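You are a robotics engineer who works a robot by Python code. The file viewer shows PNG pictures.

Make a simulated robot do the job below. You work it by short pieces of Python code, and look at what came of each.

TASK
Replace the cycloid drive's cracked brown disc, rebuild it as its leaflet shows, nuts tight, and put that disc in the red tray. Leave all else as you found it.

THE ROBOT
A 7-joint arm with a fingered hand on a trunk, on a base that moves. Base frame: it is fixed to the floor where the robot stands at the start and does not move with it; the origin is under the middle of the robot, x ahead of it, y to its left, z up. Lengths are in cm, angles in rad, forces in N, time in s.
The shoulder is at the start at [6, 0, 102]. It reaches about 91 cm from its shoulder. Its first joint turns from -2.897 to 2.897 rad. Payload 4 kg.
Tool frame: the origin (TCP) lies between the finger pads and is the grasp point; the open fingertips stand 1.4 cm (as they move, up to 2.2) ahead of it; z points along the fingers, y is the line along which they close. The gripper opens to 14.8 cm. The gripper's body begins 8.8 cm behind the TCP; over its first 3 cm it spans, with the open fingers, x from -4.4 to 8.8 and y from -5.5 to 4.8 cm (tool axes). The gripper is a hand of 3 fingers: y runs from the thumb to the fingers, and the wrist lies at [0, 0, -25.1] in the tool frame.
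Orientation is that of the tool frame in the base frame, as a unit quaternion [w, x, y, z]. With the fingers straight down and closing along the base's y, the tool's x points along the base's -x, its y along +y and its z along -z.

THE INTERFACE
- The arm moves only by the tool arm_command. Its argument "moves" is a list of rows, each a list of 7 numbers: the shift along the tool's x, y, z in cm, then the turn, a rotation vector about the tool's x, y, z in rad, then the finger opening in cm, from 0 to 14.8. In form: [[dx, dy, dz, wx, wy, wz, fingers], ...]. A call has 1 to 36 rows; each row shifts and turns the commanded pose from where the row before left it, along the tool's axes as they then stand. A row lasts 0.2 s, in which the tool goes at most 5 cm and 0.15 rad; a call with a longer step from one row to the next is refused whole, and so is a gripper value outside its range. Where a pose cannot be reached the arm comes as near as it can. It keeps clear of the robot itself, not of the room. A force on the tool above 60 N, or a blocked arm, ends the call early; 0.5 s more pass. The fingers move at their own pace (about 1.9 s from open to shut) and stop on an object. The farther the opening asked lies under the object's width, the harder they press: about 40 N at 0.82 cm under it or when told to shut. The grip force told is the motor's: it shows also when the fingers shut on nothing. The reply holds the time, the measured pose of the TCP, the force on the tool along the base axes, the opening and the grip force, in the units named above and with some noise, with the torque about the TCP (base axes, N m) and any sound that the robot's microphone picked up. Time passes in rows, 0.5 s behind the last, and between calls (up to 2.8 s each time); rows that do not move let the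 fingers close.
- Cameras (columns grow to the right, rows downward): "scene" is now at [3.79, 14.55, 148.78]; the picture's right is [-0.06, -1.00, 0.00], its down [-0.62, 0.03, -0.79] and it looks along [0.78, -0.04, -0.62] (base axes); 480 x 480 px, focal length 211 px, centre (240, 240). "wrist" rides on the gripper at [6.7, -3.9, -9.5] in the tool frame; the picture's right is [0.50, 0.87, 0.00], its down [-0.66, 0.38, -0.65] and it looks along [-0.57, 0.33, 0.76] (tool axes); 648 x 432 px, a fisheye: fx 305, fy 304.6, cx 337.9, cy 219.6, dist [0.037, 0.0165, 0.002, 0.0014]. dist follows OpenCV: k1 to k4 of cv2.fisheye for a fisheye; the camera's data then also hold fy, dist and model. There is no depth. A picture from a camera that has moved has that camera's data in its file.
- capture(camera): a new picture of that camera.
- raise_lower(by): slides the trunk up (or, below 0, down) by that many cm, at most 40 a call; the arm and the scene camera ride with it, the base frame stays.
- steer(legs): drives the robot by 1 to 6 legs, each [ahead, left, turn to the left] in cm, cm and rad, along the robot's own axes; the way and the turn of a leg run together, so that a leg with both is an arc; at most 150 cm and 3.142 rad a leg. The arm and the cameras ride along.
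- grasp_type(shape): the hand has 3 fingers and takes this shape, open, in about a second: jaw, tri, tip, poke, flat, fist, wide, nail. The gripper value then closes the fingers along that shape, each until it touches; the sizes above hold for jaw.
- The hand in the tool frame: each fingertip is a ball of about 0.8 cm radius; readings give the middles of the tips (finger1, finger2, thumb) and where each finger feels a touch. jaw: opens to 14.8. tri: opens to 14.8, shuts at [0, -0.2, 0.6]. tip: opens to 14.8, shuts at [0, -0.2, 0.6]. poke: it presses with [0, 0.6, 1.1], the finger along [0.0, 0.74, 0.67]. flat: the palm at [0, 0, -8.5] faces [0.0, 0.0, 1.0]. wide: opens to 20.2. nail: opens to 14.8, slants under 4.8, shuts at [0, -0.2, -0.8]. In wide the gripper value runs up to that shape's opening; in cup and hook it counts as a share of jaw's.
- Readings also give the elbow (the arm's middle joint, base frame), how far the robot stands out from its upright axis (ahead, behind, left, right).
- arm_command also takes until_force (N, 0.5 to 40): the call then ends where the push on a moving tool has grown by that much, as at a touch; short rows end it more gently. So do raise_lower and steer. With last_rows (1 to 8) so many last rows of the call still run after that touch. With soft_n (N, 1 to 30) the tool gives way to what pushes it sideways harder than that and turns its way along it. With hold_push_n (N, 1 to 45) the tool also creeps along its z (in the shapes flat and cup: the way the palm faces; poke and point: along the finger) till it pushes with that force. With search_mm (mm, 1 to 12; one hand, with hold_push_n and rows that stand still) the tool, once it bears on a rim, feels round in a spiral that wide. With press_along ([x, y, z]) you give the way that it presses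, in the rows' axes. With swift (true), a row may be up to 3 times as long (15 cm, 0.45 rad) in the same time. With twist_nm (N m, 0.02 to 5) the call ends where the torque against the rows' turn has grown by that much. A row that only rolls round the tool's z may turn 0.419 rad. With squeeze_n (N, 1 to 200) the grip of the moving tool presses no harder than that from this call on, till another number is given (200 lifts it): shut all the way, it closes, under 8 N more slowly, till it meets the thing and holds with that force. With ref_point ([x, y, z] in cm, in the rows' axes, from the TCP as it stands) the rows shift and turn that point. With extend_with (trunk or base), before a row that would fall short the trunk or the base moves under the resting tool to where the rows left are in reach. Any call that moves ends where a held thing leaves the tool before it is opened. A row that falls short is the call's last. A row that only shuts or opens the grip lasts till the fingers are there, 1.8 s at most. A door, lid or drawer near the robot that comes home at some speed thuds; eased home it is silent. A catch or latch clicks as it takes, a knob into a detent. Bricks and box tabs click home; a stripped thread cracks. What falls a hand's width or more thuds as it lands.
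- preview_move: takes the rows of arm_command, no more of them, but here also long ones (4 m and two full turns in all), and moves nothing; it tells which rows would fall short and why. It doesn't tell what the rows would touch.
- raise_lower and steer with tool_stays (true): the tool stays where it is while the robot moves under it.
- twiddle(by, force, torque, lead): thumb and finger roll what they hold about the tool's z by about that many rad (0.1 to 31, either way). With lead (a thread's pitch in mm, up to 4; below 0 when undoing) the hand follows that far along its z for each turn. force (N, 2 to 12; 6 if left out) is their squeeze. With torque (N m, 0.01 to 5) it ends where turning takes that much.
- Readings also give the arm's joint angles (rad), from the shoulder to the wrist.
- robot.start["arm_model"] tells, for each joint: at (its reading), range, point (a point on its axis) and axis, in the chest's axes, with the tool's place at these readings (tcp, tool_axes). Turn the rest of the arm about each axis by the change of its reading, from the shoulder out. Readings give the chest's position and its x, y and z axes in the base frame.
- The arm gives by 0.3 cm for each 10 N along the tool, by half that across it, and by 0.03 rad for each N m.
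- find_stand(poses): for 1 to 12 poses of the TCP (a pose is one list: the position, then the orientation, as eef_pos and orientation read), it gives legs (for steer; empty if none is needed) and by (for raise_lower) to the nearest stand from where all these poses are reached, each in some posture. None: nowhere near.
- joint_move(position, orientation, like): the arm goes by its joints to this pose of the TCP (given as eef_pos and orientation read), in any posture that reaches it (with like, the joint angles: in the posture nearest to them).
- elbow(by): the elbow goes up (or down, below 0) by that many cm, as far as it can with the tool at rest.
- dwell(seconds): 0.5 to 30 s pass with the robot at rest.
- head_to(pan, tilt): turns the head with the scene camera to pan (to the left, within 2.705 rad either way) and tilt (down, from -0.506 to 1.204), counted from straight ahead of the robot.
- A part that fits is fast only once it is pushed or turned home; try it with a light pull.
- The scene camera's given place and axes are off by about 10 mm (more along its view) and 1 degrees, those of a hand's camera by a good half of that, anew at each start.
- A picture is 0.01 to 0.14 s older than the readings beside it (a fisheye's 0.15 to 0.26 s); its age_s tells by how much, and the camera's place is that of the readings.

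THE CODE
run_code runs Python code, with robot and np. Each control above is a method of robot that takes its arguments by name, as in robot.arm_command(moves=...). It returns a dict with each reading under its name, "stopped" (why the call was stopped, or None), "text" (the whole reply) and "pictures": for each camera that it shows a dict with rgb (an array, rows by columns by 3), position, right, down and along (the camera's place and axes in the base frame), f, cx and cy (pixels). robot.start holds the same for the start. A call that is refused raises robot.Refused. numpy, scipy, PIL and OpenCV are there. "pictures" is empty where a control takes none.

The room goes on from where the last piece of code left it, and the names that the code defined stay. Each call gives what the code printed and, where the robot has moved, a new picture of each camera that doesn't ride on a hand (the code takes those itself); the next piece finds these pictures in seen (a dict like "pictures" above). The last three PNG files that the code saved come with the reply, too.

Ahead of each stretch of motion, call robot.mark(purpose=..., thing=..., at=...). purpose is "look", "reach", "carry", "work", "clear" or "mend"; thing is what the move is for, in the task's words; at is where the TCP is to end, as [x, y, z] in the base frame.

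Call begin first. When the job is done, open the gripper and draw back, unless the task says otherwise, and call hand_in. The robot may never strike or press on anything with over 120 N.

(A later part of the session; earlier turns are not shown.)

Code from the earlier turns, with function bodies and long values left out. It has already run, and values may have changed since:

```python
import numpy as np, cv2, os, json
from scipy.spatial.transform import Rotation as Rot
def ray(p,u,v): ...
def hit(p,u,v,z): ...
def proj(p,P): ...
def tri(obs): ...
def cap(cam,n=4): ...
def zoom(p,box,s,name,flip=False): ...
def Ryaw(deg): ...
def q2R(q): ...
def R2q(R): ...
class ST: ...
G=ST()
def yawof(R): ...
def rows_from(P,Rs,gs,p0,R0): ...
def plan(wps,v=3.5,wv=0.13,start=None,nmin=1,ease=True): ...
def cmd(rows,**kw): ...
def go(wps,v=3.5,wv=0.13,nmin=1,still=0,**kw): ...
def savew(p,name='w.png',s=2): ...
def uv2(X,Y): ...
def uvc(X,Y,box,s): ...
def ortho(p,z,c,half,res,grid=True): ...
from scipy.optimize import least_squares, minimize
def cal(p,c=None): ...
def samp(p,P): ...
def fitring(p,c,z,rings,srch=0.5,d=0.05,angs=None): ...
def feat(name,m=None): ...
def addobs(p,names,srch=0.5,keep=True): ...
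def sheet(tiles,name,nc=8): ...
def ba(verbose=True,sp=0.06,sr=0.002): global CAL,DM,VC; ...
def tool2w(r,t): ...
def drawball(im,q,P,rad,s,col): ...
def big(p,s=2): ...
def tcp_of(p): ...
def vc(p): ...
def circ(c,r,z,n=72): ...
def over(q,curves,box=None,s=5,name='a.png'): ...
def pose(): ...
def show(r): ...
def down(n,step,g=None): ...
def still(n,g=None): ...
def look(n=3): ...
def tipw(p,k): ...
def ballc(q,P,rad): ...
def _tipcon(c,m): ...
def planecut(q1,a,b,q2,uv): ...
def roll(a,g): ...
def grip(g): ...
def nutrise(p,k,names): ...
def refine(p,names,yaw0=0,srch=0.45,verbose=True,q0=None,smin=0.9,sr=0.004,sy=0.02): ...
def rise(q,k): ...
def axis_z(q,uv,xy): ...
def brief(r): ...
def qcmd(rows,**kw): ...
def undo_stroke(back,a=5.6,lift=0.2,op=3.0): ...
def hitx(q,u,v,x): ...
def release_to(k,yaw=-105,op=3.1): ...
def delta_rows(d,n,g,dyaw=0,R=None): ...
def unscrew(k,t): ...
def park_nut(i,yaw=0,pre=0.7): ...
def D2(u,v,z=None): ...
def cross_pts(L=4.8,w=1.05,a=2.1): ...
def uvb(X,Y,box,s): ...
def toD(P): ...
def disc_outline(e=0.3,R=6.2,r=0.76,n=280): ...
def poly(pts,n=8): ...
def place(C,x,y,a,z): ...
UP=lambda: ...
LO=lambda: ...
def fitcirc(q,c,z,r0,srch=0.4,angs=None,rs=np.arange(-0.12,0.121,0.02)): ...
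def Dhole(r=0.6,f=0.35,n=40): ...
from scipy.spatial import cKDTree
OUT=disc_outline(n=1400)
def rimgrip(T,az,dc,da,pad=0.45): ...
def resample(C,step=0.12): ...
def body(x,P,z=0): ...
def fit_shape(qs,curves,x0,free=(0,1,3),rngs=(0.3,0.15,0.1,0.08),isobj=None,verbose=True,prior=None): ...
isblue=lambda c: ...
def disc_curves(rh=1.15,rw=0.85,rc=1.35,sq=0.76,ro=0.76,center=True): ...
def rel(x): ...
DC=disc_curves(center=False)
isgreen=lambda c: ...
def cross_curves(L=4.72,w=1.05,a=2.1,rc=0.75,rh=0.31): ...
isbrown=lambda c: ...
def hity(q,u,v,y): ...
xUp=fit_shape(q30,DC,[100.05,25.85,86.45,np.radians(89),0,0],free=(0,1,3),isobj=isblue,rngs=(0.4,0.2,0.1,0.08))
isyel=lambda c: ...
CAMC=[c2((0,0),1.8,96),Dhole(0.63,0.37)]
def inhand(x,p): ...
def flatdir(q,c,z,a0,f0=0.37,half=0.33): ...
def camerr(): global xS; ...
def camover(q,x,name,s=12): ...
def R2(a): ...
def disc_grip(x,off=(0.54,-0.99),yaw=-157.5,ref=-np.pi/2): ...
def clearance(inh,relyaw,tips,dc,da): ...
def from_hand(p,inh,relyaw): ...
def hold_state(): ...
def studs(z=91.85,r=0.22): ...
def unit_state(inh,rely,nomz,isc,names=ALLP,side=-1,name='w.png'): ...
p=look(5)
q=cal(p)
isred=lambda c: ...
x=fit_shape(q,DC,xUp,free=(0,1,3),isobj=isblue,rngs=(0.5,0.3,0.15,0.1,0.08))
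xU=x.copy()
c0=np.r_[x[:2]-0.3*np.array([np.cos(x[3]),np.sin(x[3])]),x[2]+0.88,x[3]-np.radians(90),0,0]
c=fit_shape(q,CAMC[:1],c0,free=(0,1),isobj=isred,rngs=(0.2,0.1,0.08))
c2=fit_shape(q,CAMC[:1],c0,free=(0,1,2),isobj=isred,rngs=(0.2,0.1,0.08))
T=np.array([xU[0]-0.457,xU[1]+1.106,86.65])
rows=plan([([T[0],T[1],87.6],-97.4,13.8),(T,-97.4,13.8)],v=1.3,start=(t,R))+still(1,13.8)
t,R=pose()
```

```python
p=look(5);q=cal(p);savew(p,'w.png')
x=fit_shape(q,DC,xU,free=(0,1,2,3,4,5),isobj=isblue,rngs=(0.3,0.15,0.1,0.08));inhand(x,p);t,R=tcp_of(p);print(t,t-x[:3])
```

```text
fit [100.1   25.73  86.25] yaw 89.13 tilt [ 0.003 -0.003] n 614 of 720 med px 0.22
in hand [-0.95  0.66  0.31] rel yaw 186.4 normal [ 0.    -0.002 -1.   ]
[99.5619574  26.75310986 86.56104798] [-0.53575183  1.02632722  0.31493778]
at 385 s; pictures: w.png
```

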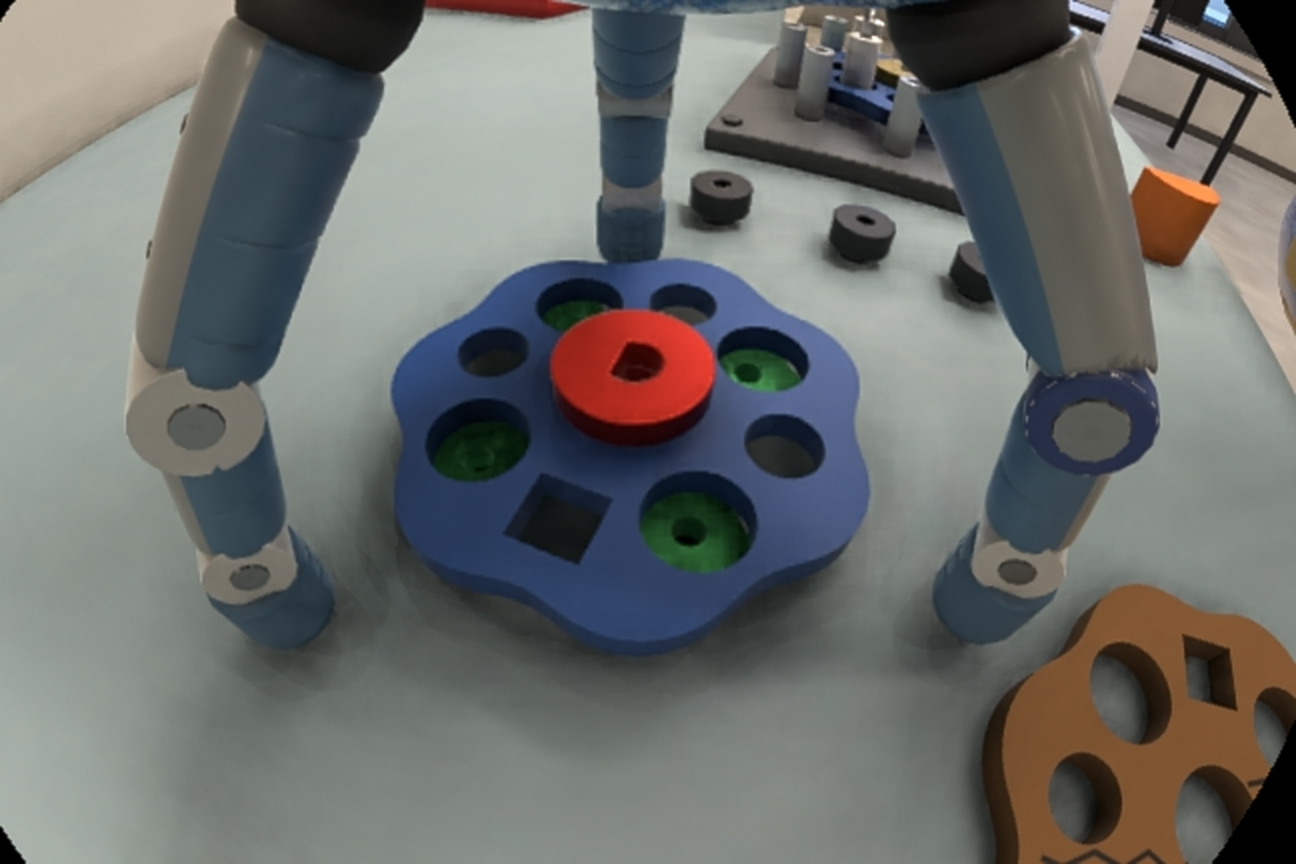

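```python
robot.mark(purpose="carry",thing="upper disc with the red cam into the drive",at=[94.3,1.65,89.4])
r=qcmd(grip(0)+still(2,0),squeeze_n=14)
print(r['fingertips'],r['touch'])
p=look(5);q=cal(p)
x=fit_shape(q,DC,x,free=(0,1,2,3,4,5),isobj=isblue,rngs=(0.3,0.15,0.1,0.08));inhand(x,p);t,R=tcp_of(p);print(t,t-x[:3]);savew(p,'w.png')
```

```text
t 387.1 tcp [99.49, 26.79, 86.71] yaw -97.2 F [0.08, 0.14, 0.51] T [-0.04, -0.01, -0.03] w 10.02 gf 14.2 j7 0.67  []
[[5.02, 2.66, 0.57], [-5.1, 2.77, 0.64], [-0.02, -5.65, 0.53]] [[4.81, 2.61, 0.62], [-4.92, 2.79, 0.7], [-0.01, -5.35, 0.61]]
fit [99.82 26.25 86.5 ] yaw 85.00 tilt [ 0.003 -0.001] n 594 of 720 med px 0.22
in hand [-0.5  0.4  0.2] rel yaw 182.2 normal [ 0.001 -0.001 -1.   ]
[99.48522313 26.78996476 86.70696099] [-0.33263176  0.5424647   0.20524995]
at 387 s; pictures: scene, w.png
```

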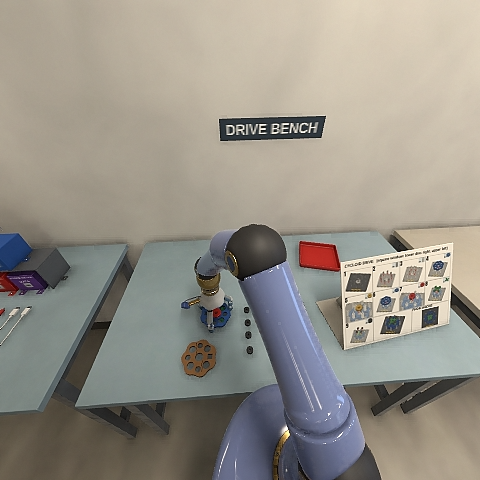

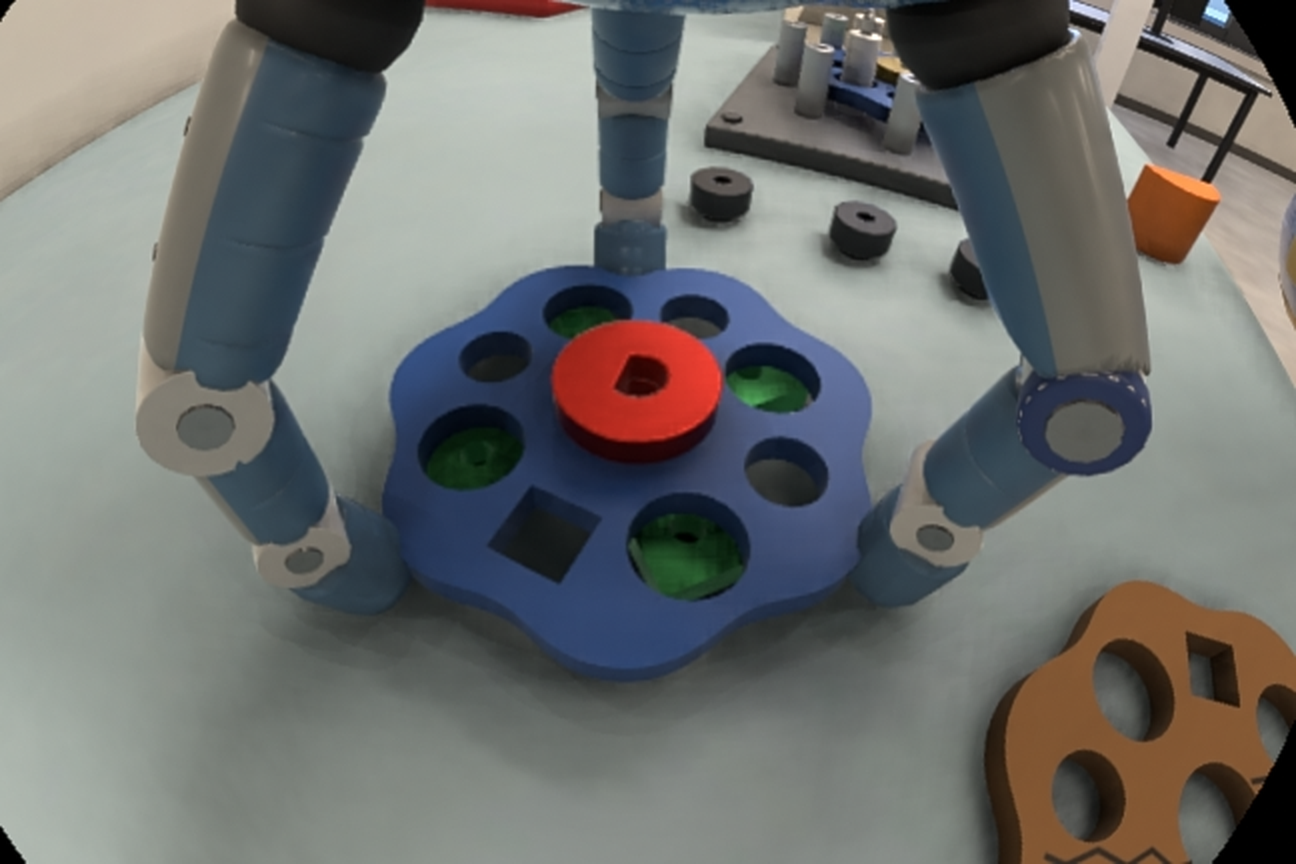

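```python
tips=r['fingertips']
inh=R.inv().apply(x[:3]-t);rely=np.degrees(x[3])-yawof(R)
for da in (87,88,89,90,91,92,93):
    print(da,clearance(inh,rely,tips,(0,0.3),da))
c0=np.r_[x[:2]-0.3*np.array([np.cos(x[3]),np.sin(x[3])]),x[2]+0.88,x[3]-np.radians(90),0,0]
c=fit_shape(q,CAMC[:1],c0,free=(0,1),isobj=isred,rngs=(0.2,0.1,0.08));print(c[:3]-x[:3])
c2=fit_shape(q,CAMC[:1],c0,free=(0,1,2),isobj=isred,rngs=(0.2,0.1,0.08));print(c2[:3]-x[:3])
print('flat',flatdir(q,c,c[2],x[3]-np.pi/2))
```

```text
87 (array([-0.35,  0.83]), np.float64(-95.2), [0.33, 0.58, -0.36])
88 (array([-0.36,  0.83]), np.float64(-94.2), [0.43, 0.48, -0.47])
89 (array([-0.37,  0.82]), np.float64(-93.2), [0.54, 0.37, -0.58])
90 (array([-0.38,  0.81]), np.float64(-92.2), [0.64, 0.26, -0.69])
91 (array([-0.39,  0.81]), np.float64(-91.2), [0.71, 0.16, -0.8])
92 (array([-0.4,  0.8]), np.float64(-90.2), [0.61, 0.05, -0.9])
93 (array([-0.41,  0.79]), np.float64(-89.2), [0.51, -0.06, -1.01])
fit [99.77 26.05 87.38] yaw -5.00 tilt [0. 0.] n 91 of 94 med px 0.24
[-0.04845792 -0.20053704  0.88      ]
fit [99.77 26.04 87.38] yaw -5.00 tilt [0. 0.] n 91 of 94 med px 0.23
[-0.04711519 -0.20410721  0.87559203]
flat (np.float64(2.6426940805429324), np.float64(0.322), 0.005)
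at 387 s; pictures: none, as the robot has not moved
```

```python
for i,rr in enumerate(G.log):
    ft=rr.get('fingertips')
    if ft is None or rr['clock']<215: continue
    rs=[round(float(np.hypot(f[0],f[1])),2) for f in ft]
    tc=rr.get('touch')
    print(i,rr['clock'],np.round(rr['eef_pos'],2).tolist(),'w',rr['width'],'gf',rr['gripper_force'],rs,[None if not a else round(a[2],2) for a in tc] if tc else None,rr['force'])
```

```text
34 218.8 [92.58, -2.15, 92.82] w 1.83 gf 11.6 [1.74, 1.73, 1.61] [0.49, 0.63, 0.46] [-0.5, -0.2, -0.2]
35 227.7 [92.7, -2.35, 93.01] w 1.82 gf 16.0 [1.64, 1.75, 1.33] [0.59, 0.52, 0.45] [0.5, -2.8, -0.3]
36 229.1 [92.74, -2.09, 93.63] w 1.82 gf 11.6 [1.58, 1.85, 1.33] [0.65, 0.64, 0.38] [-0.3, 0.3, -0.1]
37 232.2 [91.21, 14.32, 87.27] w 1.81 gf 10.9 [1.67, 1.96, 1.28] [0.65, 0.62, 0.51] [0.0, 0.9, -0.1]
38 234.6 [91.11, 14.54, 86.53] w 1.83 gf 13.9 [1.59, 1.96, 1.28] [0.64, 0.47, 0.46] [-0.2, 0.3, 0.7]
39 238.2 [93.3, 0.26, 94.97] w 9.0 gf 0.1 [5.23, 5.28, 5.28] None [-0.1, -0.9, 0.6]
40 241.1 [93.43, 0.33, 91.52] w 6.38 gf 13.8 [3.95, 4.01, 3.93] [0.46, 0.51, 0.61] [-0.9, -0.6, 0.7]
41 243.0 [93.6, 0.28, 93.12] w 6.39 gf 14.0 [4.11, 4.04, 3.99] [0.59, 0.47, 0.51] [-3.3, 1.2, -1.3]
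42 246.4 [98.49, 25.53, 87.05] w 6.32 gf 14.0 [4.02, 4.04, 3.75] [0.54, 0.62, 0.43] [0.0, 0.4, -0.9]
43 248.9 [98.6, 25.59, 86.49] w 6.35 gf 14.0 [4.02, 4.15, 3.75] [0.52, 0.6, 0.49] [0.2, -0.2, -0.9]
44 252.9 [94.9, 0.62, 95.49] w 5.6 gf 0.2 [3.58, 3.62, 3.57] None [-0.4, -0.2, 0.4]
45 254.0 [96.09, 0.09, 93.44] w 4.44 gf 0.0 [3.03, 2.98, 3.1] None [-0.3, 0.5, -0.6]
46 256.3 [96.08, 0.36, 90.9] w 4.51 gf 0.0 [3.1, 3.16, 3.1] [1.49, 1.52, None] [1.0, -0.3, 0.1]
47 257.6 [96.09, 0.39, 90.87] w 3.56 gf 9.1 [2.51, 1.42, 2.87] [0.7, 0.68, 0.72] [-2.0, 0.3, 0.5]
48 259.5 [96.1, 0.22, 91.91] w 2.02 gf 12.0 [0.99, 0.23, 1.27] None [1.1, -0.4, 0.8]
49 263.2 [94.4, 1.67, 92.71] w 13.79 gf 0.1 [7.68, 7.82, 7.68] None [0.9, -0.7, -0.8]
50 265.1 [94.33, 1.45, 89.45] w 13.79 gf 0.1 [7.68, 7.82, 7.68] None [0.4, 0.2, 0.3]
51 268.5 [94.45, 1.49, 89.53] w 10.58 gf 13.9 [5.54, 6.79, 5.59] [0.63, 0.67, 0.47] [2.9, 1.6, -0.6]
52 271.4 [94.41, 1.57, 91.64] w 10.56 gf 13.5 [5.5, 6.79, 5.59] [0.57, 0.72, 0.58] [-0.5, -0.7, -1.3]
53 275.5 [99.91, 26.91, 87.21] w 10.52 gf 14.0 [5.5, 6.72, 5.59] [0.59, 0.76, 0.58] [0.6, 0.9, -0.3]
54 277.8 [99.83, 26.98, 86.57] w 10.52 gf 14.0 [5.5, 6.72, 5.59] [0.64, 0.71, 0.64] [0.7, -0.4, -1.1]
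55 282.2 [96.05, 0.18, 94.22] w 4.64 gf 0.0 [3.05, 3.12, 3.11] None [-0.1, -0.2, -0.8]
56 284.5 [95.5, -0.88, 91.72] w 13.7 gf 0.0 [7.67, 7.77, 7.7] None [0.4, 0.1, 0.4]
57 286.6 [95.61, -1.09, 87.86] w 13.7 gf 0.1 [7.67, 7.85, 7.7] None [-0.2, 0.2, -0.4]
58 289.5 [95.6, -1.06, 87.88] w 10.44 gf 14.5 [6.9, 5.42, 5.68] [0.59, 0.62, 0.54] [0.0, 0.8, 0.3]
59 292.7 [95.54, -1.01, 91.32] w 10.42 gf 14.0 [6.9, 5.42, 5.68] [0.71, 0.56, 0.61] [0.2, -0.3, -2.0]
60 297.1 [86.02, 29.78, 87.31] w 10.4 gf 13.7 [6.88, 5.45, 5.62] [0.6, 0.66, 0.6] [-0.5, -0.2, -2.3]
61 299.5 [85.81, 29.99, 86.57] w 10.4 gf 14.2 [6.88, 5.45, 5.62] [0.67, 0.6, 0.54] [0.0, 0.6, -1.2]
62 302.5 [86.67, 26.69, 96.73] w 14.69 gf 0.0 [8.16, 8.17, 8.15] None [0.9, -0.7, -0.2]
63 309.2 [120.43, 0.72, 90.85] w 14.69 gf 0.1 [8.16, 8.17, 8.15] None [0.7, -0.6, 0.2]
64 312.4 [122.1, 0.51, 86.78] w 14.69 gf 0.0 [8.16, 8.17, 8.15] None [0.1, 0.5, -0.1]
65 316.1 [108.59, 2.99, 86.44] w 11.32 gf 0.1 [6.5, 6.39, 6.41] None [0.3, -0.7, 0.6]
66 320.2 [85.16, 31.08, 90.24] w 4.18 gf 0.0 [3.0, 2.97, 2.92] None [0.3, 0.4, 0.7]
67 322.9 [85.26, 31.46, 87.28] w 4.25 gf 0.0 [3.0, 2.97, 2.92] [None, 1.54, None] [0.8, 0.1, 1.1]
68 324.6 [85.23, 31.49, 87.26] w 3.15 gf 10.4 [2.15, 2.4, 2.18] [0.67, 0.85, 0.69] [-0.9, 0.9, 3.4]
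69 326.2 [85.31, 31.2, 89.21] w 2.81 gf 10.3 [1.89, 1.99, 1.81] [1.35, 1.28, 1.3] [-0.1, -0.4, -1.0]
70 332.1 [118.24, 2.41, 89.5] w 2.83 gf 10.1 [1.89, 1.99, 1.81] [1.28, 1.31, 1.24] [0.1, 0.4, -1.2]
71 334.0 [118.15, 2.34, 88.49] w 2.83 gf 9.7 [1.89, 1.99, 1.81] [1.32, 1.32, 1.29] [-0.1, -0.2, 0.6]
72 334.7 [118.17, 2.35, 88.53] w 2.83 gf 9.6 [1.89, 1.99, 1.81] [1.36, 1.36, 1.34] [0.8, 0.1, -2.1]
73 335.4 [118.26, 2.44, 88.76] w 2.83 gf 10.0 [1.89, 1.99, 1.81] [1.35, 1.31, 1.35] [-0.6, 0.8, -1.4]
74 336.7 [118.08, 2.52, 88.57] w 2.84 gf 10.2 [1.89, 1.98, 1.81] [1.15, 1.32, 1.28] [0.2, -0.1, 0.0]
75 341.1 [118.27, 2.42, 88.72] w 1.26 gf 0.0 [1.32, 1.47, 1.38] None [-1.6, 0.6, 0.6]
76 344.5 [119.07, 3.22, 90.2] w 13.55 gf 0.1 [7.64, 7.74, 7.75] None [0.3, 0.0, -1.3]
77 347.9 [119.0, 3.08, 86.26] w 13.75 gf 0.0 [7.74, 7.74, 7.75] [1.29, 1.23, 1.23] [0.8, 0.0, 1.5]
78 349.6 [119.01, 3.11, 86.4] w 11.45 gf 0.1 [6.59, 6.39, 6.94] [1.43, 1.38, 1.29] [0.5, 1.4, 7.1]
79 351.7 [119.0, 3.1, 86.82] w 8.86 gf 12.0 [4.85, 4.76, 5.99] [1.28, 1.27, 1.24] [-0.4, -0.7, 8.3]
80 353.6 [118.96, 3.02, 87.85] w 8.82 gf 12.5 [4.85, 4.63, 5.99] [1.4, 1.47, 1.28] [-0.3, -0.3, -1.9]
81 357.0 [111.12, 1.38, 93.85] w 8.81 gf 11.8 [4.89, 4.63, 5.99] [1.48, 1.47, 1.28] [0.1, 0.3, -1.2]
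82 361.7 [114.37, 2.36, 86.82] w 8.81 gf 12.6 [4.89, 4.63, 5.84] [1.49, 1.38, 1.27] [0.3, -0.4, -0.3]
83 362.7 [114.32, 2.47, 87.88] w 8.81 gf 11.8 [4.89, 4.63, 5.84] [1.48, 1.48, 1.36] [-0.3, -0.3, -1.2]
84 369.0 [95.41, -1.35, 94.29] w 8.8 gf 12.9 [4.89, 4.63, 5.99] [1.48, 1.53, 1.34] [-0.1, 0.3, -1.1]
85 370.5 [95.31, -1.12, 92.49] w 8.8 gf 12.0 [4.89, 4.63, 5.99] [1.47, 1.6, 1.28] [0.6, 0.4, -1.6]
86 372.7 [95.36, -1.24, 91.68] w 8.8 gf 11.7 [4.89, 4.63, 5.99] [1.5, 1.49, 1.34] [0.1, -0.2, -0.7]
87 377.6 [95.32, -1.3, 88.86] w 8.8 gf 11.9 [4.89, 4.63, 6.04] [1.49, 1.54, 1.3] [-1.0, 1.5, -1.4]
88 380.0 [95.42, -1.19, 93.76] w 12.32 gf 0.1 [7.12, 7.04, 7.17] None [-0.2, -0.6, -0.5]
89 382.9 [99.88, 26.76, 89.7] w 13.6 gf 0.1 [7.71, 7.75, 7.74] None [0.0, 0.0, 0.1]
90 384.6 [99.48, 26.72, 86.57] w 13.6 gf 0.2 [7.71, 7.75, 7.74] None [-0.8, 0.1, 0.2]
91 387.1 [99.6, 26.85, 86.72] w 10.02 gf 14.2 [5.68, 5.8, 5.65] [0.62, 0.7, 0.61] [1.1, 0.2, 0.2]
at 387 s; pictures: none, as the robot has not moved
```

```python
O0=place(OUT,0,0.3,np.pi/2,0)[:,:2]
from scipy.interpolate import splprep,splev
Od=np.vstack([O0[i]+(O0[(i+1)%len(O0)]-O0[i])*np.linspace(0,1,6,endpoint=False)[:,None] for i in range(len(O0))]);tree0=cKDTree(Od)
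rr_=np.linalg.norm(O0-[0,0.3],axis=1);print('outline r',rr_.min(),rr_.max(),len(O0))
rol=6.2*np.c_[np.cos(np.arange(8)*np.pi/4),np.sin(np.arange(8)*np.pi/4)]
# effective pad from the present hold
yaw=90-rely;Rr=Ryaw(yaw);T0=np.array([0,0.3])-Rr.apply([inh[0],inh[1],0])[:2]
for tp in tips:
    P=T0+Rr.apply([tp[0],tp[1],0])[:2];d,i=tree0.query(P);n=(P-Od[i])/d;v=(P-T0)/np.linalg.norm(P-T0);print(np.round(P,2),round(d,2),round(np.degrees(np.arcsin(v[0]*n[1]-v[1]*n[0])),1))
def centric(az,pad=0.45):
    def res(y):
        P=y[:2]+y[2]*np.c_[np.cos(az+np.arange(3)*2*np.pi/3),np.sin(az+np.arange(3)*2*np.pi/3)]
        return tree0.query(P)[0]-pad
    o=least_squares(res,[0,0.3,6.3],diff_step=None,x_scale=1,method='trf',jac='3-point');return o.x
for a in np.arange(-120,0,2.):
    y=centric(np.radians(a));o=rimgrip(y[:2],np.radians(a),(0,0.3),np.pi/2)
    print(a,np.round(y,2),np.round(o[:,1],0),np.round(o[:,2],2),round(o[:,2].min(),2))
```

```text
outline r 5.140000000000001 5.73999939622357 1400
[2.47 5.73] 0.23 7.7
[ 2.2  -4.39] 0.04 -2.1
[-6.03  1.01] 0.38 4.2
-120.0 [0.08 0.58 5.97] [ 20. -11.   2.] [-0.32 -1.12  0.31] -1.12
-118.0 [0.13 0.62 5.96] [13. -8.  1.] [-0.07 -0.87  0.17] -0.87
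-116.0 [0.16 0.63 5.96] [ 2. -7.  4.] [ 0.18 -0.65 -0.01] -0.65
-114.0 [0.17 0.61 5.96] [-7. -3.  8.] [ 0.43 -0.46 -0.22] -0.46
-112.0 [0.17 0.56 5.97] [-18.  -3.   9.] [ 0.67 -0.31 -0.46] -0.46
-110.0 [0.18 0.48 5.98] [-21.   1.  15.] [ 0.42 -0.18 -0.71] -0.71
-108.0 [0.19 0.39 5.99] [-19.  -1.  16.] [ 0.15 -0.06 -0.98] -0.98
-106.0 [0.21 0.29 5.98] [-16.   0.  20.] [-0.12  0.05 -1.24] -1.24
-104.0 [0.24 0.2  5.98] [-12.   2.  21.] [-0.39  0.16 -1.49] -1.49
-102.0 [0.27 0.13 5.97] [-10.   3.  15.] [-0.65  0.29 -1.66] -1.66
-100.0 [0.29 0.09 5.96] [-6.  3.  9.] [-0.89  0.44 -1.41] -1.41
-98.0 [0.28 0.07 5.96] [-3.  5. -4.] [-1.11  0.63 -1.17] -1.17
-96.0 [0.25 0.07 5.96] [ -4.   7. -11.] [-1.29  0.6  -0.93] -1.29
-94.0 [0.18 0.08 5.97] [ -2.  10. -20.] [-1.44  0.35 -0.68] -1.44
-92.0 [0.1  0.09 5.98] [  0.  16. -20.] [-1.58  0.09 -0.43] -1.58
-90.0 [0.   0.1  5.99] [ -2.  19. -19.] [-1.7  -0.18 -0.18] -1.7
-88.0 [-0.1   0.09  5.98] [ -0.  20. -16.] [-1.58 -0.43  0.09] -1.58
-86.0 [-0.18  0.08  5.97] [  2.  20. -10.] [-1.44 -0.68  0.35] -1.44
-84.0 [-0.25  0.07  5.96] [ 4. 11. -7.] [-1.29 -0.93  0.6 ] -1.29
-82.0 [-0.28  0.07  5.96] [ 3.  4. -5.] [-1.11 -1.17  0.63] -1.17
-80.0 [-0.29  0.09  5.96] [ 6. -9. -3.] [-0.89 -1.41  0.44] -1.41
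-78.0 [-0.27  0.13  5.97] [ 10. -15.  -3.] [-0.65 -1.66  0.29] -1.66
-76.0 [-0.24  0.2   5.98] [ 12. -21.  -2.] [-0.39 -1.49  0.16] -1.49
-74.0 [-0.21  0.29  5.98] [ 16. -20.  -0.] [-0.12 -1.24  0.05] -1.24
-72.0 [-0.19  0.39  5.99] [ 19. -16.   1.] [ 0.15 -0.98 -0.06] -0.98
-70.0 [-0.18  0.48  5.98] [ 21. -15.  -1.] [ 0.42 -0.71 -0.18] -0.71
-68.0 [-0.17  0.56  5.97] [18. -9.  3.] [ 0.67 -0.46 -0.31] -0.46
-66.0 [-0.17  0.61  5.96] [ 7. -8.  3.] [ 0.43 -0.22 -0.46] -0.46
-64.0 [-0.16  0.63  5.96] [-2. -4.  7.] [ 0.18 -0.01 -0.65] -0.65
-62.0 [-0.13  0.62  5.96] [-13.  -1.   8.] [-0.07  0.17 -0.87] -0.87
-60.0 [-0.08  0.58  5.97] [-20.  -2.  11.] [-0.32  0.31 -1.12] -1.12
-58.0 [-0.01  0.54  5.98] [-20.   1.  14.] [-0.58  0.44 -1.38] -1.38
-56.0 [0.08 0.49 5.99] [-19.  -1.  19.] [-0.85  0.54 -1.65] -1.65
-54.0 [0.17 0.45 5.98] [-16.  -0.  20.] [-1.13  0.65 -1.48] -1.48
-52.0 [0.25 0.42 5.97] [-13.   2.  20.] [-1.4   0.76 -1.22] -1.4
-50.0 [0.32 0.4  5.96] [-9.  4. 13.] [-1.66  0.66 -0.97] -1.66
-48.0 [0.35 0.39 5.96] [-6.  5.  6.] [-1.5   0.49 -0.72] -1.5
-46.0 [0.35 0.37 5.96] [-4.  8. -8.] [-1.3   0.3  -0.47] -1.3
-44.0 [0.32 0.34 5.97] [ -3.   8. -14.] [-1.12  0.07 -0.23] -1.12
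-42.0 [0.27 0.29 5.98] [ -2.  12. -21.] [-0.98 -0.19  0.02] -0.98
-40.0 [0.21 0.23 5.98] [ -0.  16. -20.] [-0.85 -0.45  0.28] -0.85
-38.0 [0.14 0.15 5.99] [  1.  19. -16.] [-0.74 -0.72  0.54] -0.74
-36.0 [0.09 0.07 5.98] [ -1.  20. -14.] [-0.62 -0.97  0.55] -0.97
-34.0 [0.05 0.   5.97] [  2.  19. -12.] [-0.49 -1.22  0.3 ] -1.22
-32.0 [ 0.02 -0.05  5.96] [ 2. 12. -6.] [-0.34 -1.46  0.06] -1.46
-30.0 [ 0.   -0.07  5.96] [ 5. -0. -5.] [-0.15 -1.69 -0.15] -1.69
-28.0 [-0.02 -0.05  5.96] [  6. -12.  -2.] [ 0.06 -1.46 -0.34] -1.46
-26.0 [-0.05  0.    5.97] [ 12. -19.  -2.] [ 0.3  -1.22 -0.49] -1.22
-24.0 [-0.09  0.07  5.98] [ 14. -20.   1.] [ 0.55 -0.97 -0.62] -0.97
-22.0 [-0.14  0.15  5.99] [ 16. -19.  -1.] [ 0.54 -0.72 -0.74] -0.74
-20.0 [-0.21  0.23  5.98] [ 20. -16.   0.] [ 0.28 -0.45 -0.85] -0.85
-18.0 [-0.27  0.29  5.98] [ 21. -12.   2.] [ 0.02 -0.19 -0.98] -0.98
-16.0 [-0.32  0.34  5.97] [14. -8.  3.] [-0.23  0.07 -1.12] -1.12
-14.0 [-0.35  0.37  5.96] [ 8. -8.  4.] [-0.47  0.3  -1.3 ] -1.3
-12.0 [-0.35  0.39  5.96] [-6. -5.  6.] [-0.72  0.49 -1.5 ] -1.5
-10.0 [-0.32  0.4   5.96] [-13.  -4.   9.] [-0.97  0.66 -1.66] -1.66
-8.0 [-0.25  0.42  5.97] [-20.  -2.  13.] [-1.22  0.76 -1.4 ] -1.4
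-6.0 [-0.17  0.45  5.98] [-20.   0.  16.] [-1.48  0.65 -1.13] -1.48
-4.0 [-0.08  0.49  5.99] [-19.   1.  19.] [-1.65  0.54 -0.85] -1.65
-2.0 [0.01 0.54 5.98] [-14.  -1.  20.] [-1.38  0.44 -0.58] -1.38
at 387 s; pictures: none, as the robot has not moved
```

```python
robot.mark(purpose="mend",thing="upper disc: turn it back in line with the red cam",at=[99.4,26.75,86.65])
a=-np.radians(7.6)
r=qcmd([[0,0,0.03,0,0,a/2,0]]*2+still(2,0),ref_point=[float(inh[0]),float(inh[1]),0])
def ustate(x,show=True):
    p=look(5);q=cal(p)
    x=fit_shape(q,DC,x,free=(0,1,2,3,4,5),isobj=isblue,rngs=(0.3,0.15,0.1,0.08));inhand(x,p);t,R=tcp_of(p);print('tcp',np.round(t,2),np.round(t-x[:3],2),'yaw %.1f'%yawof(R));savew(p,'w.png')
    c0=np.r_[x[:2]-0.25*np.array([np.cos(x[3]),np.sin(x[3])]),x[2]+0.87,x[3]-np.radians(90),0,0]
    c=fit_shape(q,CAMC[:1],c0,free=(0,1),isobj=isred,rngs=(0.2,0.1,0.08),verbose=False)
    c2=fit_shape(q,CAMC[:1],c0,free=(0,1,2),isobj=isred,rngs=(0.2,0.1,0.08),verbose=False)
    fl=flatdir(q,c,c[2],x[3]-np.pi/2);print('cam',np.round(c[:3]-x[:3],2),np.round(c2[:3]-x[:3],2),'flat',fl,'rel %.1f'%(fl[0]-np.degrees(x[3])+90))
    return p,q,t,R,x,c
x[3]+=np.radians(7.6)
p,q,t,R,x,c=ustate(x)
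```

```text
t 388.3 tcp [99.51, 26.73, 86.63] yaw -89.5 F [-0.1, 0.08, 2.72] T [-0.14, -0.06, 0.07] w 9.7 gf 13.6 j7 0.564  []
fit [99.85 26.29 86.4 ] yaw 92.31 tilt [ 0. -0.] n 608 of 720 med px 0.20
in hand [-0.44  0.33  0.23] rel yaw 181.9 normal [ 0.001 -0.001 -1.   ]
tcp [99.52 26.72 86.63] [-0.33  0.44  0.23] yaw -89.5
cam [ 0.04 -0.27  0.87] [ 0.02 -0.24  0.91] flat (np.float64(6.348310902615196), np.float64(0.313), 0.004) rel 4.0
at 388 s; pictures: scene, w.png
```

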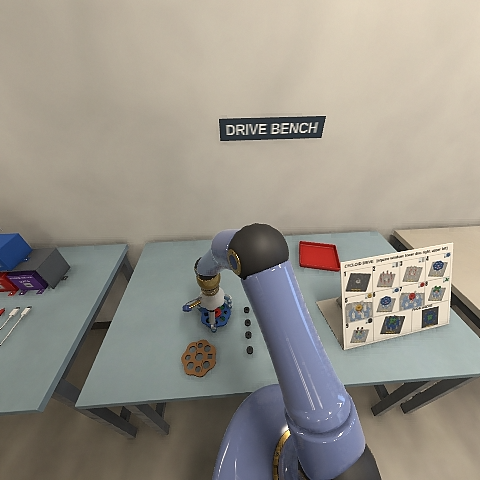

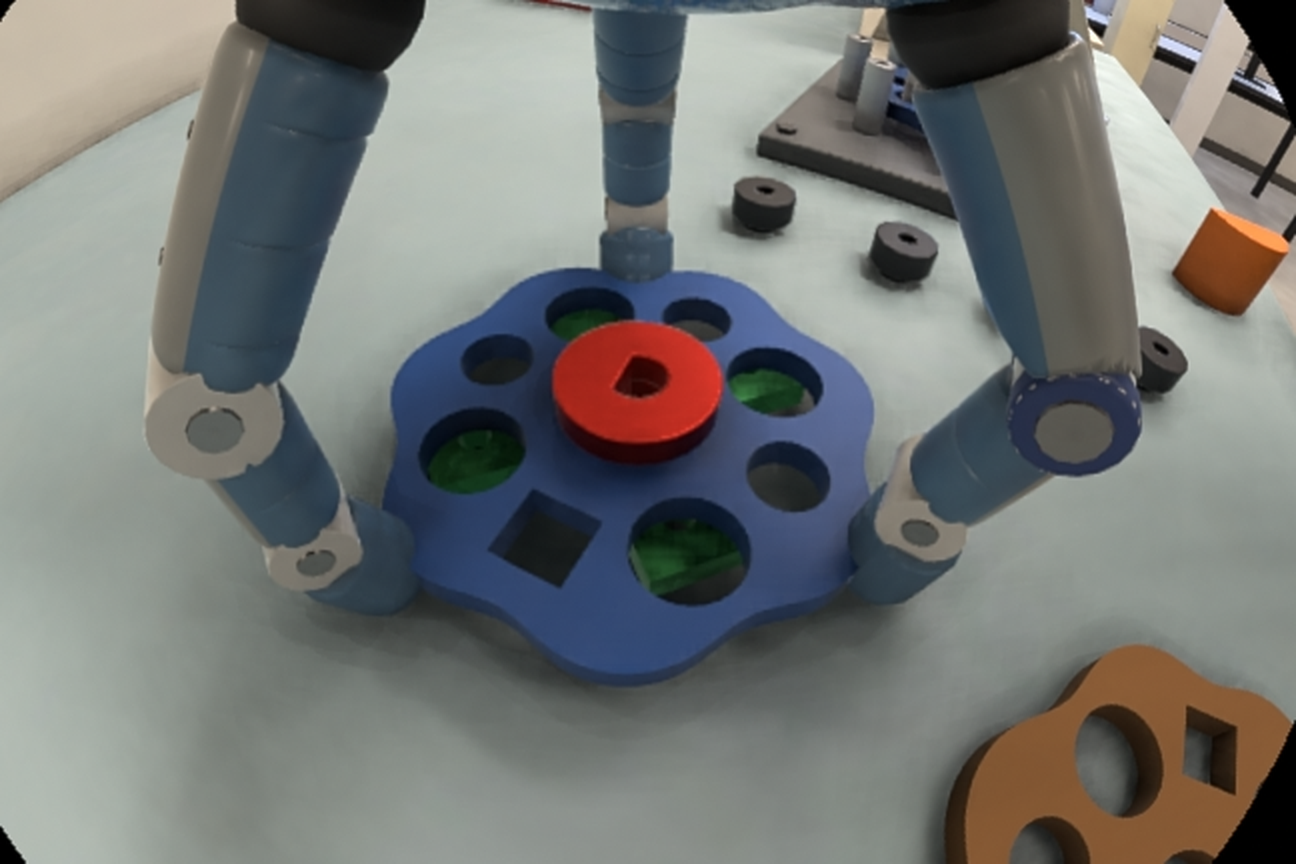

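```python
inh=R.inv().apply(x[:3]-t)
a=-np.radians(6.5)
r=qcmd([[0,0,0,0,0,a/2,0]]*2+still(1,0),ref_point=[float(inh[0]),float(inh[1]),0])
x[3]+=np.radians(6.5)
p,q,t,R,x,c=ustate(x)
print(r['fingertips'],r['touch'])
```

```text
t 389.2 tcp [99.47, 26.77, 86.59] yaw -83.1 F [-0.3, 0.0, 0.1] T [0.04, -0.03, 0.04] w 9.61 gf 13.9 j7 0.475  []
fit [99.86 26.38 86.39] yaw 98.61 tilt [0.    0.001] n 617 of 720 med px 0.23
in hand [-0.43  0.34  0.19] rel yaw 181.7 normal [ 0.    -0.001 -1.   ]
tcp [99.47 26.77 86.59] [-0.39  0.38  0.2 ] yaw -83.1
cam [ 0.01 -0.28  0.87] [-0.01 -0.25  0.91] flat (np.float64(11.181713911930954), np.float64(0.316), 0.004) rel 2.6
[[5.0, 2.8, 0.62], [-5.16, 2.74, 0.55], [-0.06, -5.56, 0.67]] [[4.74, 2.74, 0.6], [-4.77, 2.6, 0.53], [0.02, -5.32, 0.6]]
at 389 s; pictures: scene, w.png
```

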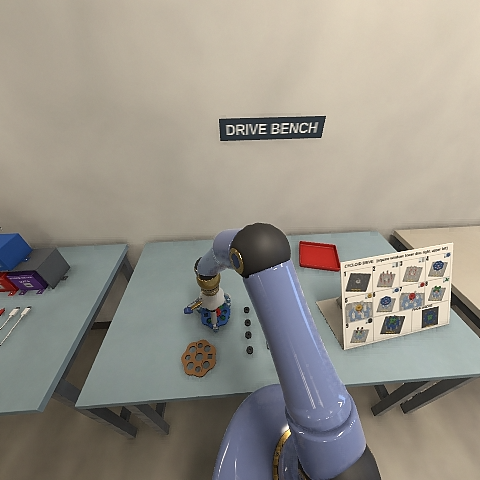

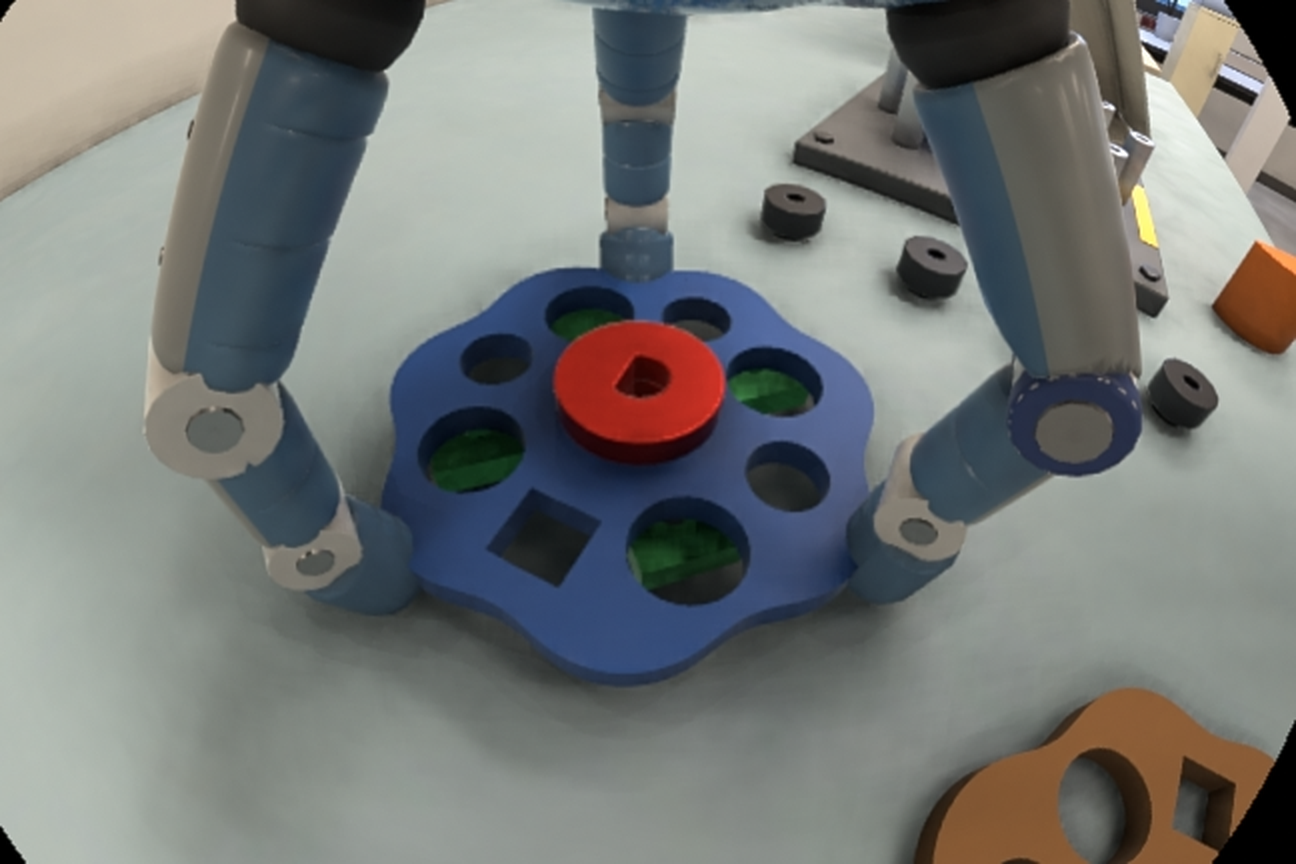

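```python
th=np.degrees(x[3]);Rz=Rot.from_euler('z',th-90,degrees=True)
T=x[:3]+Rz.apply([-0.47,1.1,0]);T[2]=86.85;yaw=th-186.7
ph=np.radians(yaw+30);Rt=Rot.from_rotvec(np.radians(2.2)*np.array([-np.sin(ph),np.cos(ph),0]))*Ryaw(yaw)
robot.mark(purpose="mend",thing="upper disc: off-centre hold that fits between the rollers",at=[T[0],T[1],86.6])
G.grip=12.5
rows=grip(12.5)+plan([(T,Rt,12.5)],v=0.4,wv=0.06,start=(t,R),ease=False)+still(1,12.5)
r=qcmd(rows)
r=qcmd(down(8,0.08,12.5),until_force=3.5)
r=qcmd(still(2,12.5));print(r['fingertips'],r['touch'])
p,q,t,R,x,c=ustate(x)
```

```text
t 391.4 tcp [99.42, 27.5, 86.79] yaw -88.0 F [1.1, -0.4, 0.6] T [-0.01, 0.0, 0.01] w 12.49 gf 0.2 j7 0.52  []
t 393.5 tcp [99.22, 27.55, 86.63] yaw -88.1 F [-0.8, -0.1, 3.1] T [-0.19, -0.09, -0.03] w 12.57 gf 0.0 j7 0.527 stopped in row 8: the force on the tool changed by as much as was asked; the commanded pose now lies on the row's line, as far along as the tool got []
t 394.4 tcp [99.22, 27.45, 86.74] yaw -88.0 F [-0.76, 0.12, 2.11] T [-0.11, -0.03, 0.02] w 12.55 gf 0.1 j7 0.524  []
[[6.1, 3.49, 0.55], [-6.12, 3.53, 0.63], [0.03, -7.09, 0.56]] [None, [-6.58, 3.55, 1.41], None]
fit [99.83 26.31 86.57] yaw 98.69 tilt [0.003 0.001] n 646 of 720 med px 0.22
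in hand [-1.16  0.57  0.13] rel yaw 186.7 normal [ 0.026 -0.012 -1.   ]
tcp [99.22 27.45 86.74] [-0.61  1.13  0.17] yaw -88.0
cam [ 0.06 -0.28  0.87] [ 0.03 -0.24  0.93] flat (np.float64(11.18721590375707), np.float64(0.319), 0.004) rel 2.5
at 394 s; pictures: scene, w.png
```

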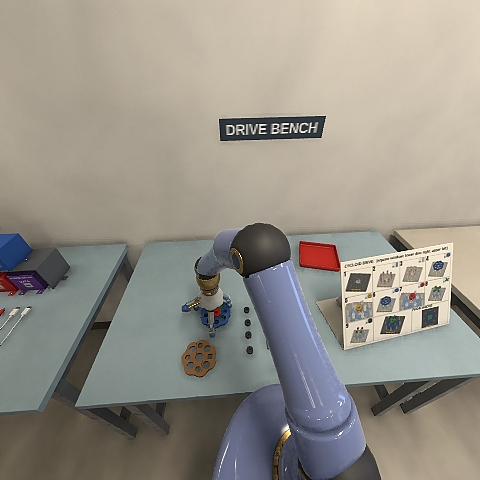

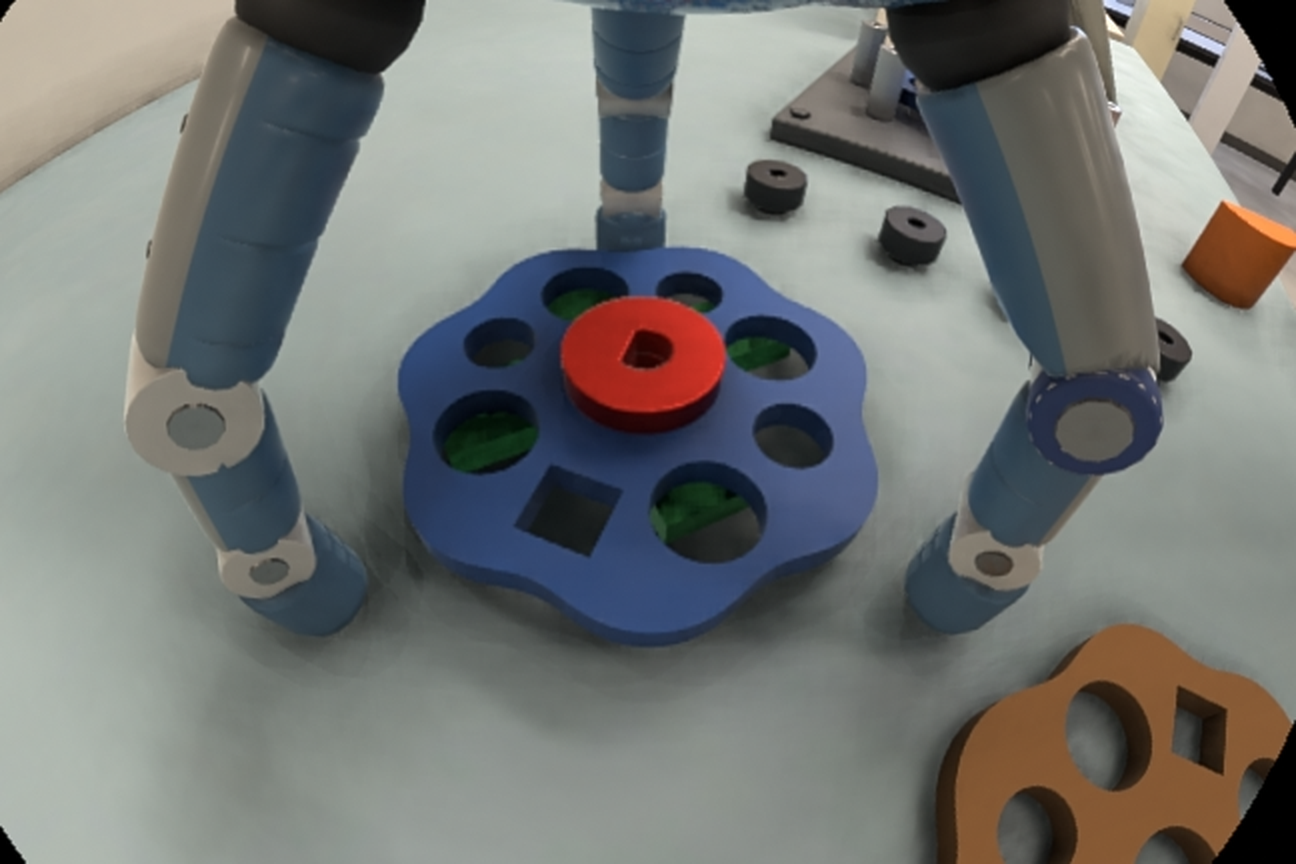

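```python
r=qcmd(down(1,0.18,12.5)+still(1,12.5)+grip(11.2)+still(2,11.2),squeeze_n=14)
print([round(float(np.hypot(f[0],f[1])),2) for f in r['fingertips']],r['touch'])
p,q,t,R,x,c=ustate(x)
```

```text
t 396.9 tcp [99.34, 27.43, 86.64] yaw -88.1 F [0.11, -0.16, 5.91] T [-0.4, -0.22, 0.03] w 11.23 gf 0.1 j7 0.529  []
[6.52, 6.35, 6.43] [None, [-5.79, 3.38, 1.37], None]
fit [99.65 26.76 86.52] yaw 96.11 tilt [ 0.001 -0.   ] n 636 of 720 med px 0.22
in hand [-0.68  0.28  0.1 ] rel yaw 184.2 normal [ 0.025 -0.01  -1.   ]
tcp [99.34 27.43 86.64] [-0.3   0.66  0.12] yaw -88.1
cam [ 0.05 -0.29  0.87] [ 0.03 -0.25  0.92] flat (np.float64(12.680332072647742), np.float64(0.318), 0.008) rel 6.6
at 397 s; pictures: scene, w.png
```

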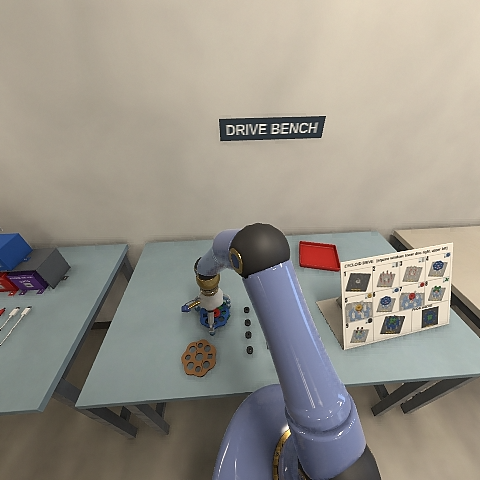

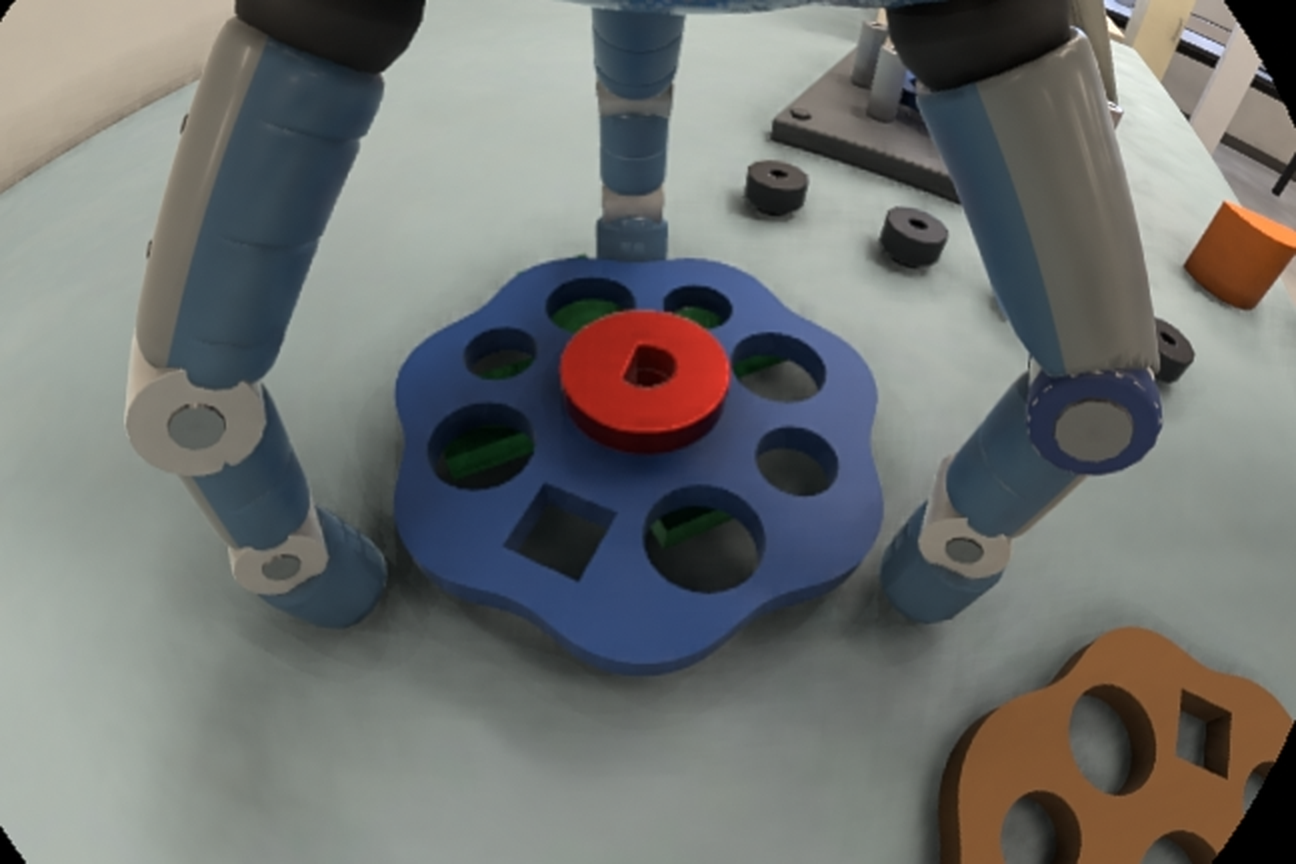

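```python
th=np.degrees(x[3]);Rz=Rot.from_euler('z',th-90,degrees=True)
T=x[:3]+Rz.apply([-0.2,0.33,0]);T[2]=x[2]+0.5;yaw=th-187.5
robot.mark(purpose="mend",thing="upper disc: even hold high on the rim",at=T.tolist())
# the commanded pose lies ~0.15 deeper and 0.4 deg more tilted than the measured one (6 N on one finger)
ph=np.radians(yawof(R)+30);Rc=Rot.from_rotvec(np.radians(0.55)*np.array([-np.sin(ph),np.cos(ph),0]))*R
G.grip=11.6
rows=plan([(T,yaw,11.6)],v=0.3,wv=0.04,start=(t-[0,0,0.15],Rc),ease=False)+still(2,11.6)
r=qcmd(rows);print([round(float(np.hypot(f[0],f[1])),2) for f in r['fingertips']],r['touch'])
p,q,t,R,x,c=ustate(x)
```

```text
t 398.0 tcp [99.31, 27.26, 86.93] yaw -91.4 F [0.21, -0.08, 0.41] T [0.03, 0.02, 0.02] w 11.64 gf 0.1 j7 0.599  []
Traceback (most recent call last):
  File "code102", line 9, in <module>
    r=qcmd(rows);print([round(float(np.hypot(f[0],f[1])),2) for f in r['fingertips']],r['touch'])
                                                                                      ~^^^^^^^^^
KeyError: 'touch'
at 398 s; pictures: scene
```

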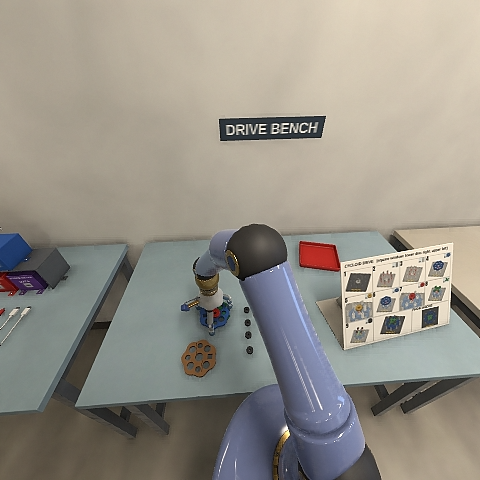

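```python
p,q,t,R,x,c=ustate(x)
print(R.apply([0,0,1]))
```

```text
fit [99.62 26.88 86.45] yaw 96.14 tilt [ 0.002 -0.001] n 634 of 720 med px 0.22
in hand [-0.37  0.32  0.48] rel yaw 187.6 normal [-0.     0.001 -1.   ]
tcp [99.31 27.26 86.93] [-0.31  0.38  0.48] yaw -91.4
cam [ 0.05 -0.29  0.87] [ 0.03 -0.25  0.92] flat (np.float64(12.449621152826884), np.float64(0.32), 0.005) rel 6.3
[ 0.00216139  0.00215027 -0.99999535]
at 398 s; pictures: w.png
```

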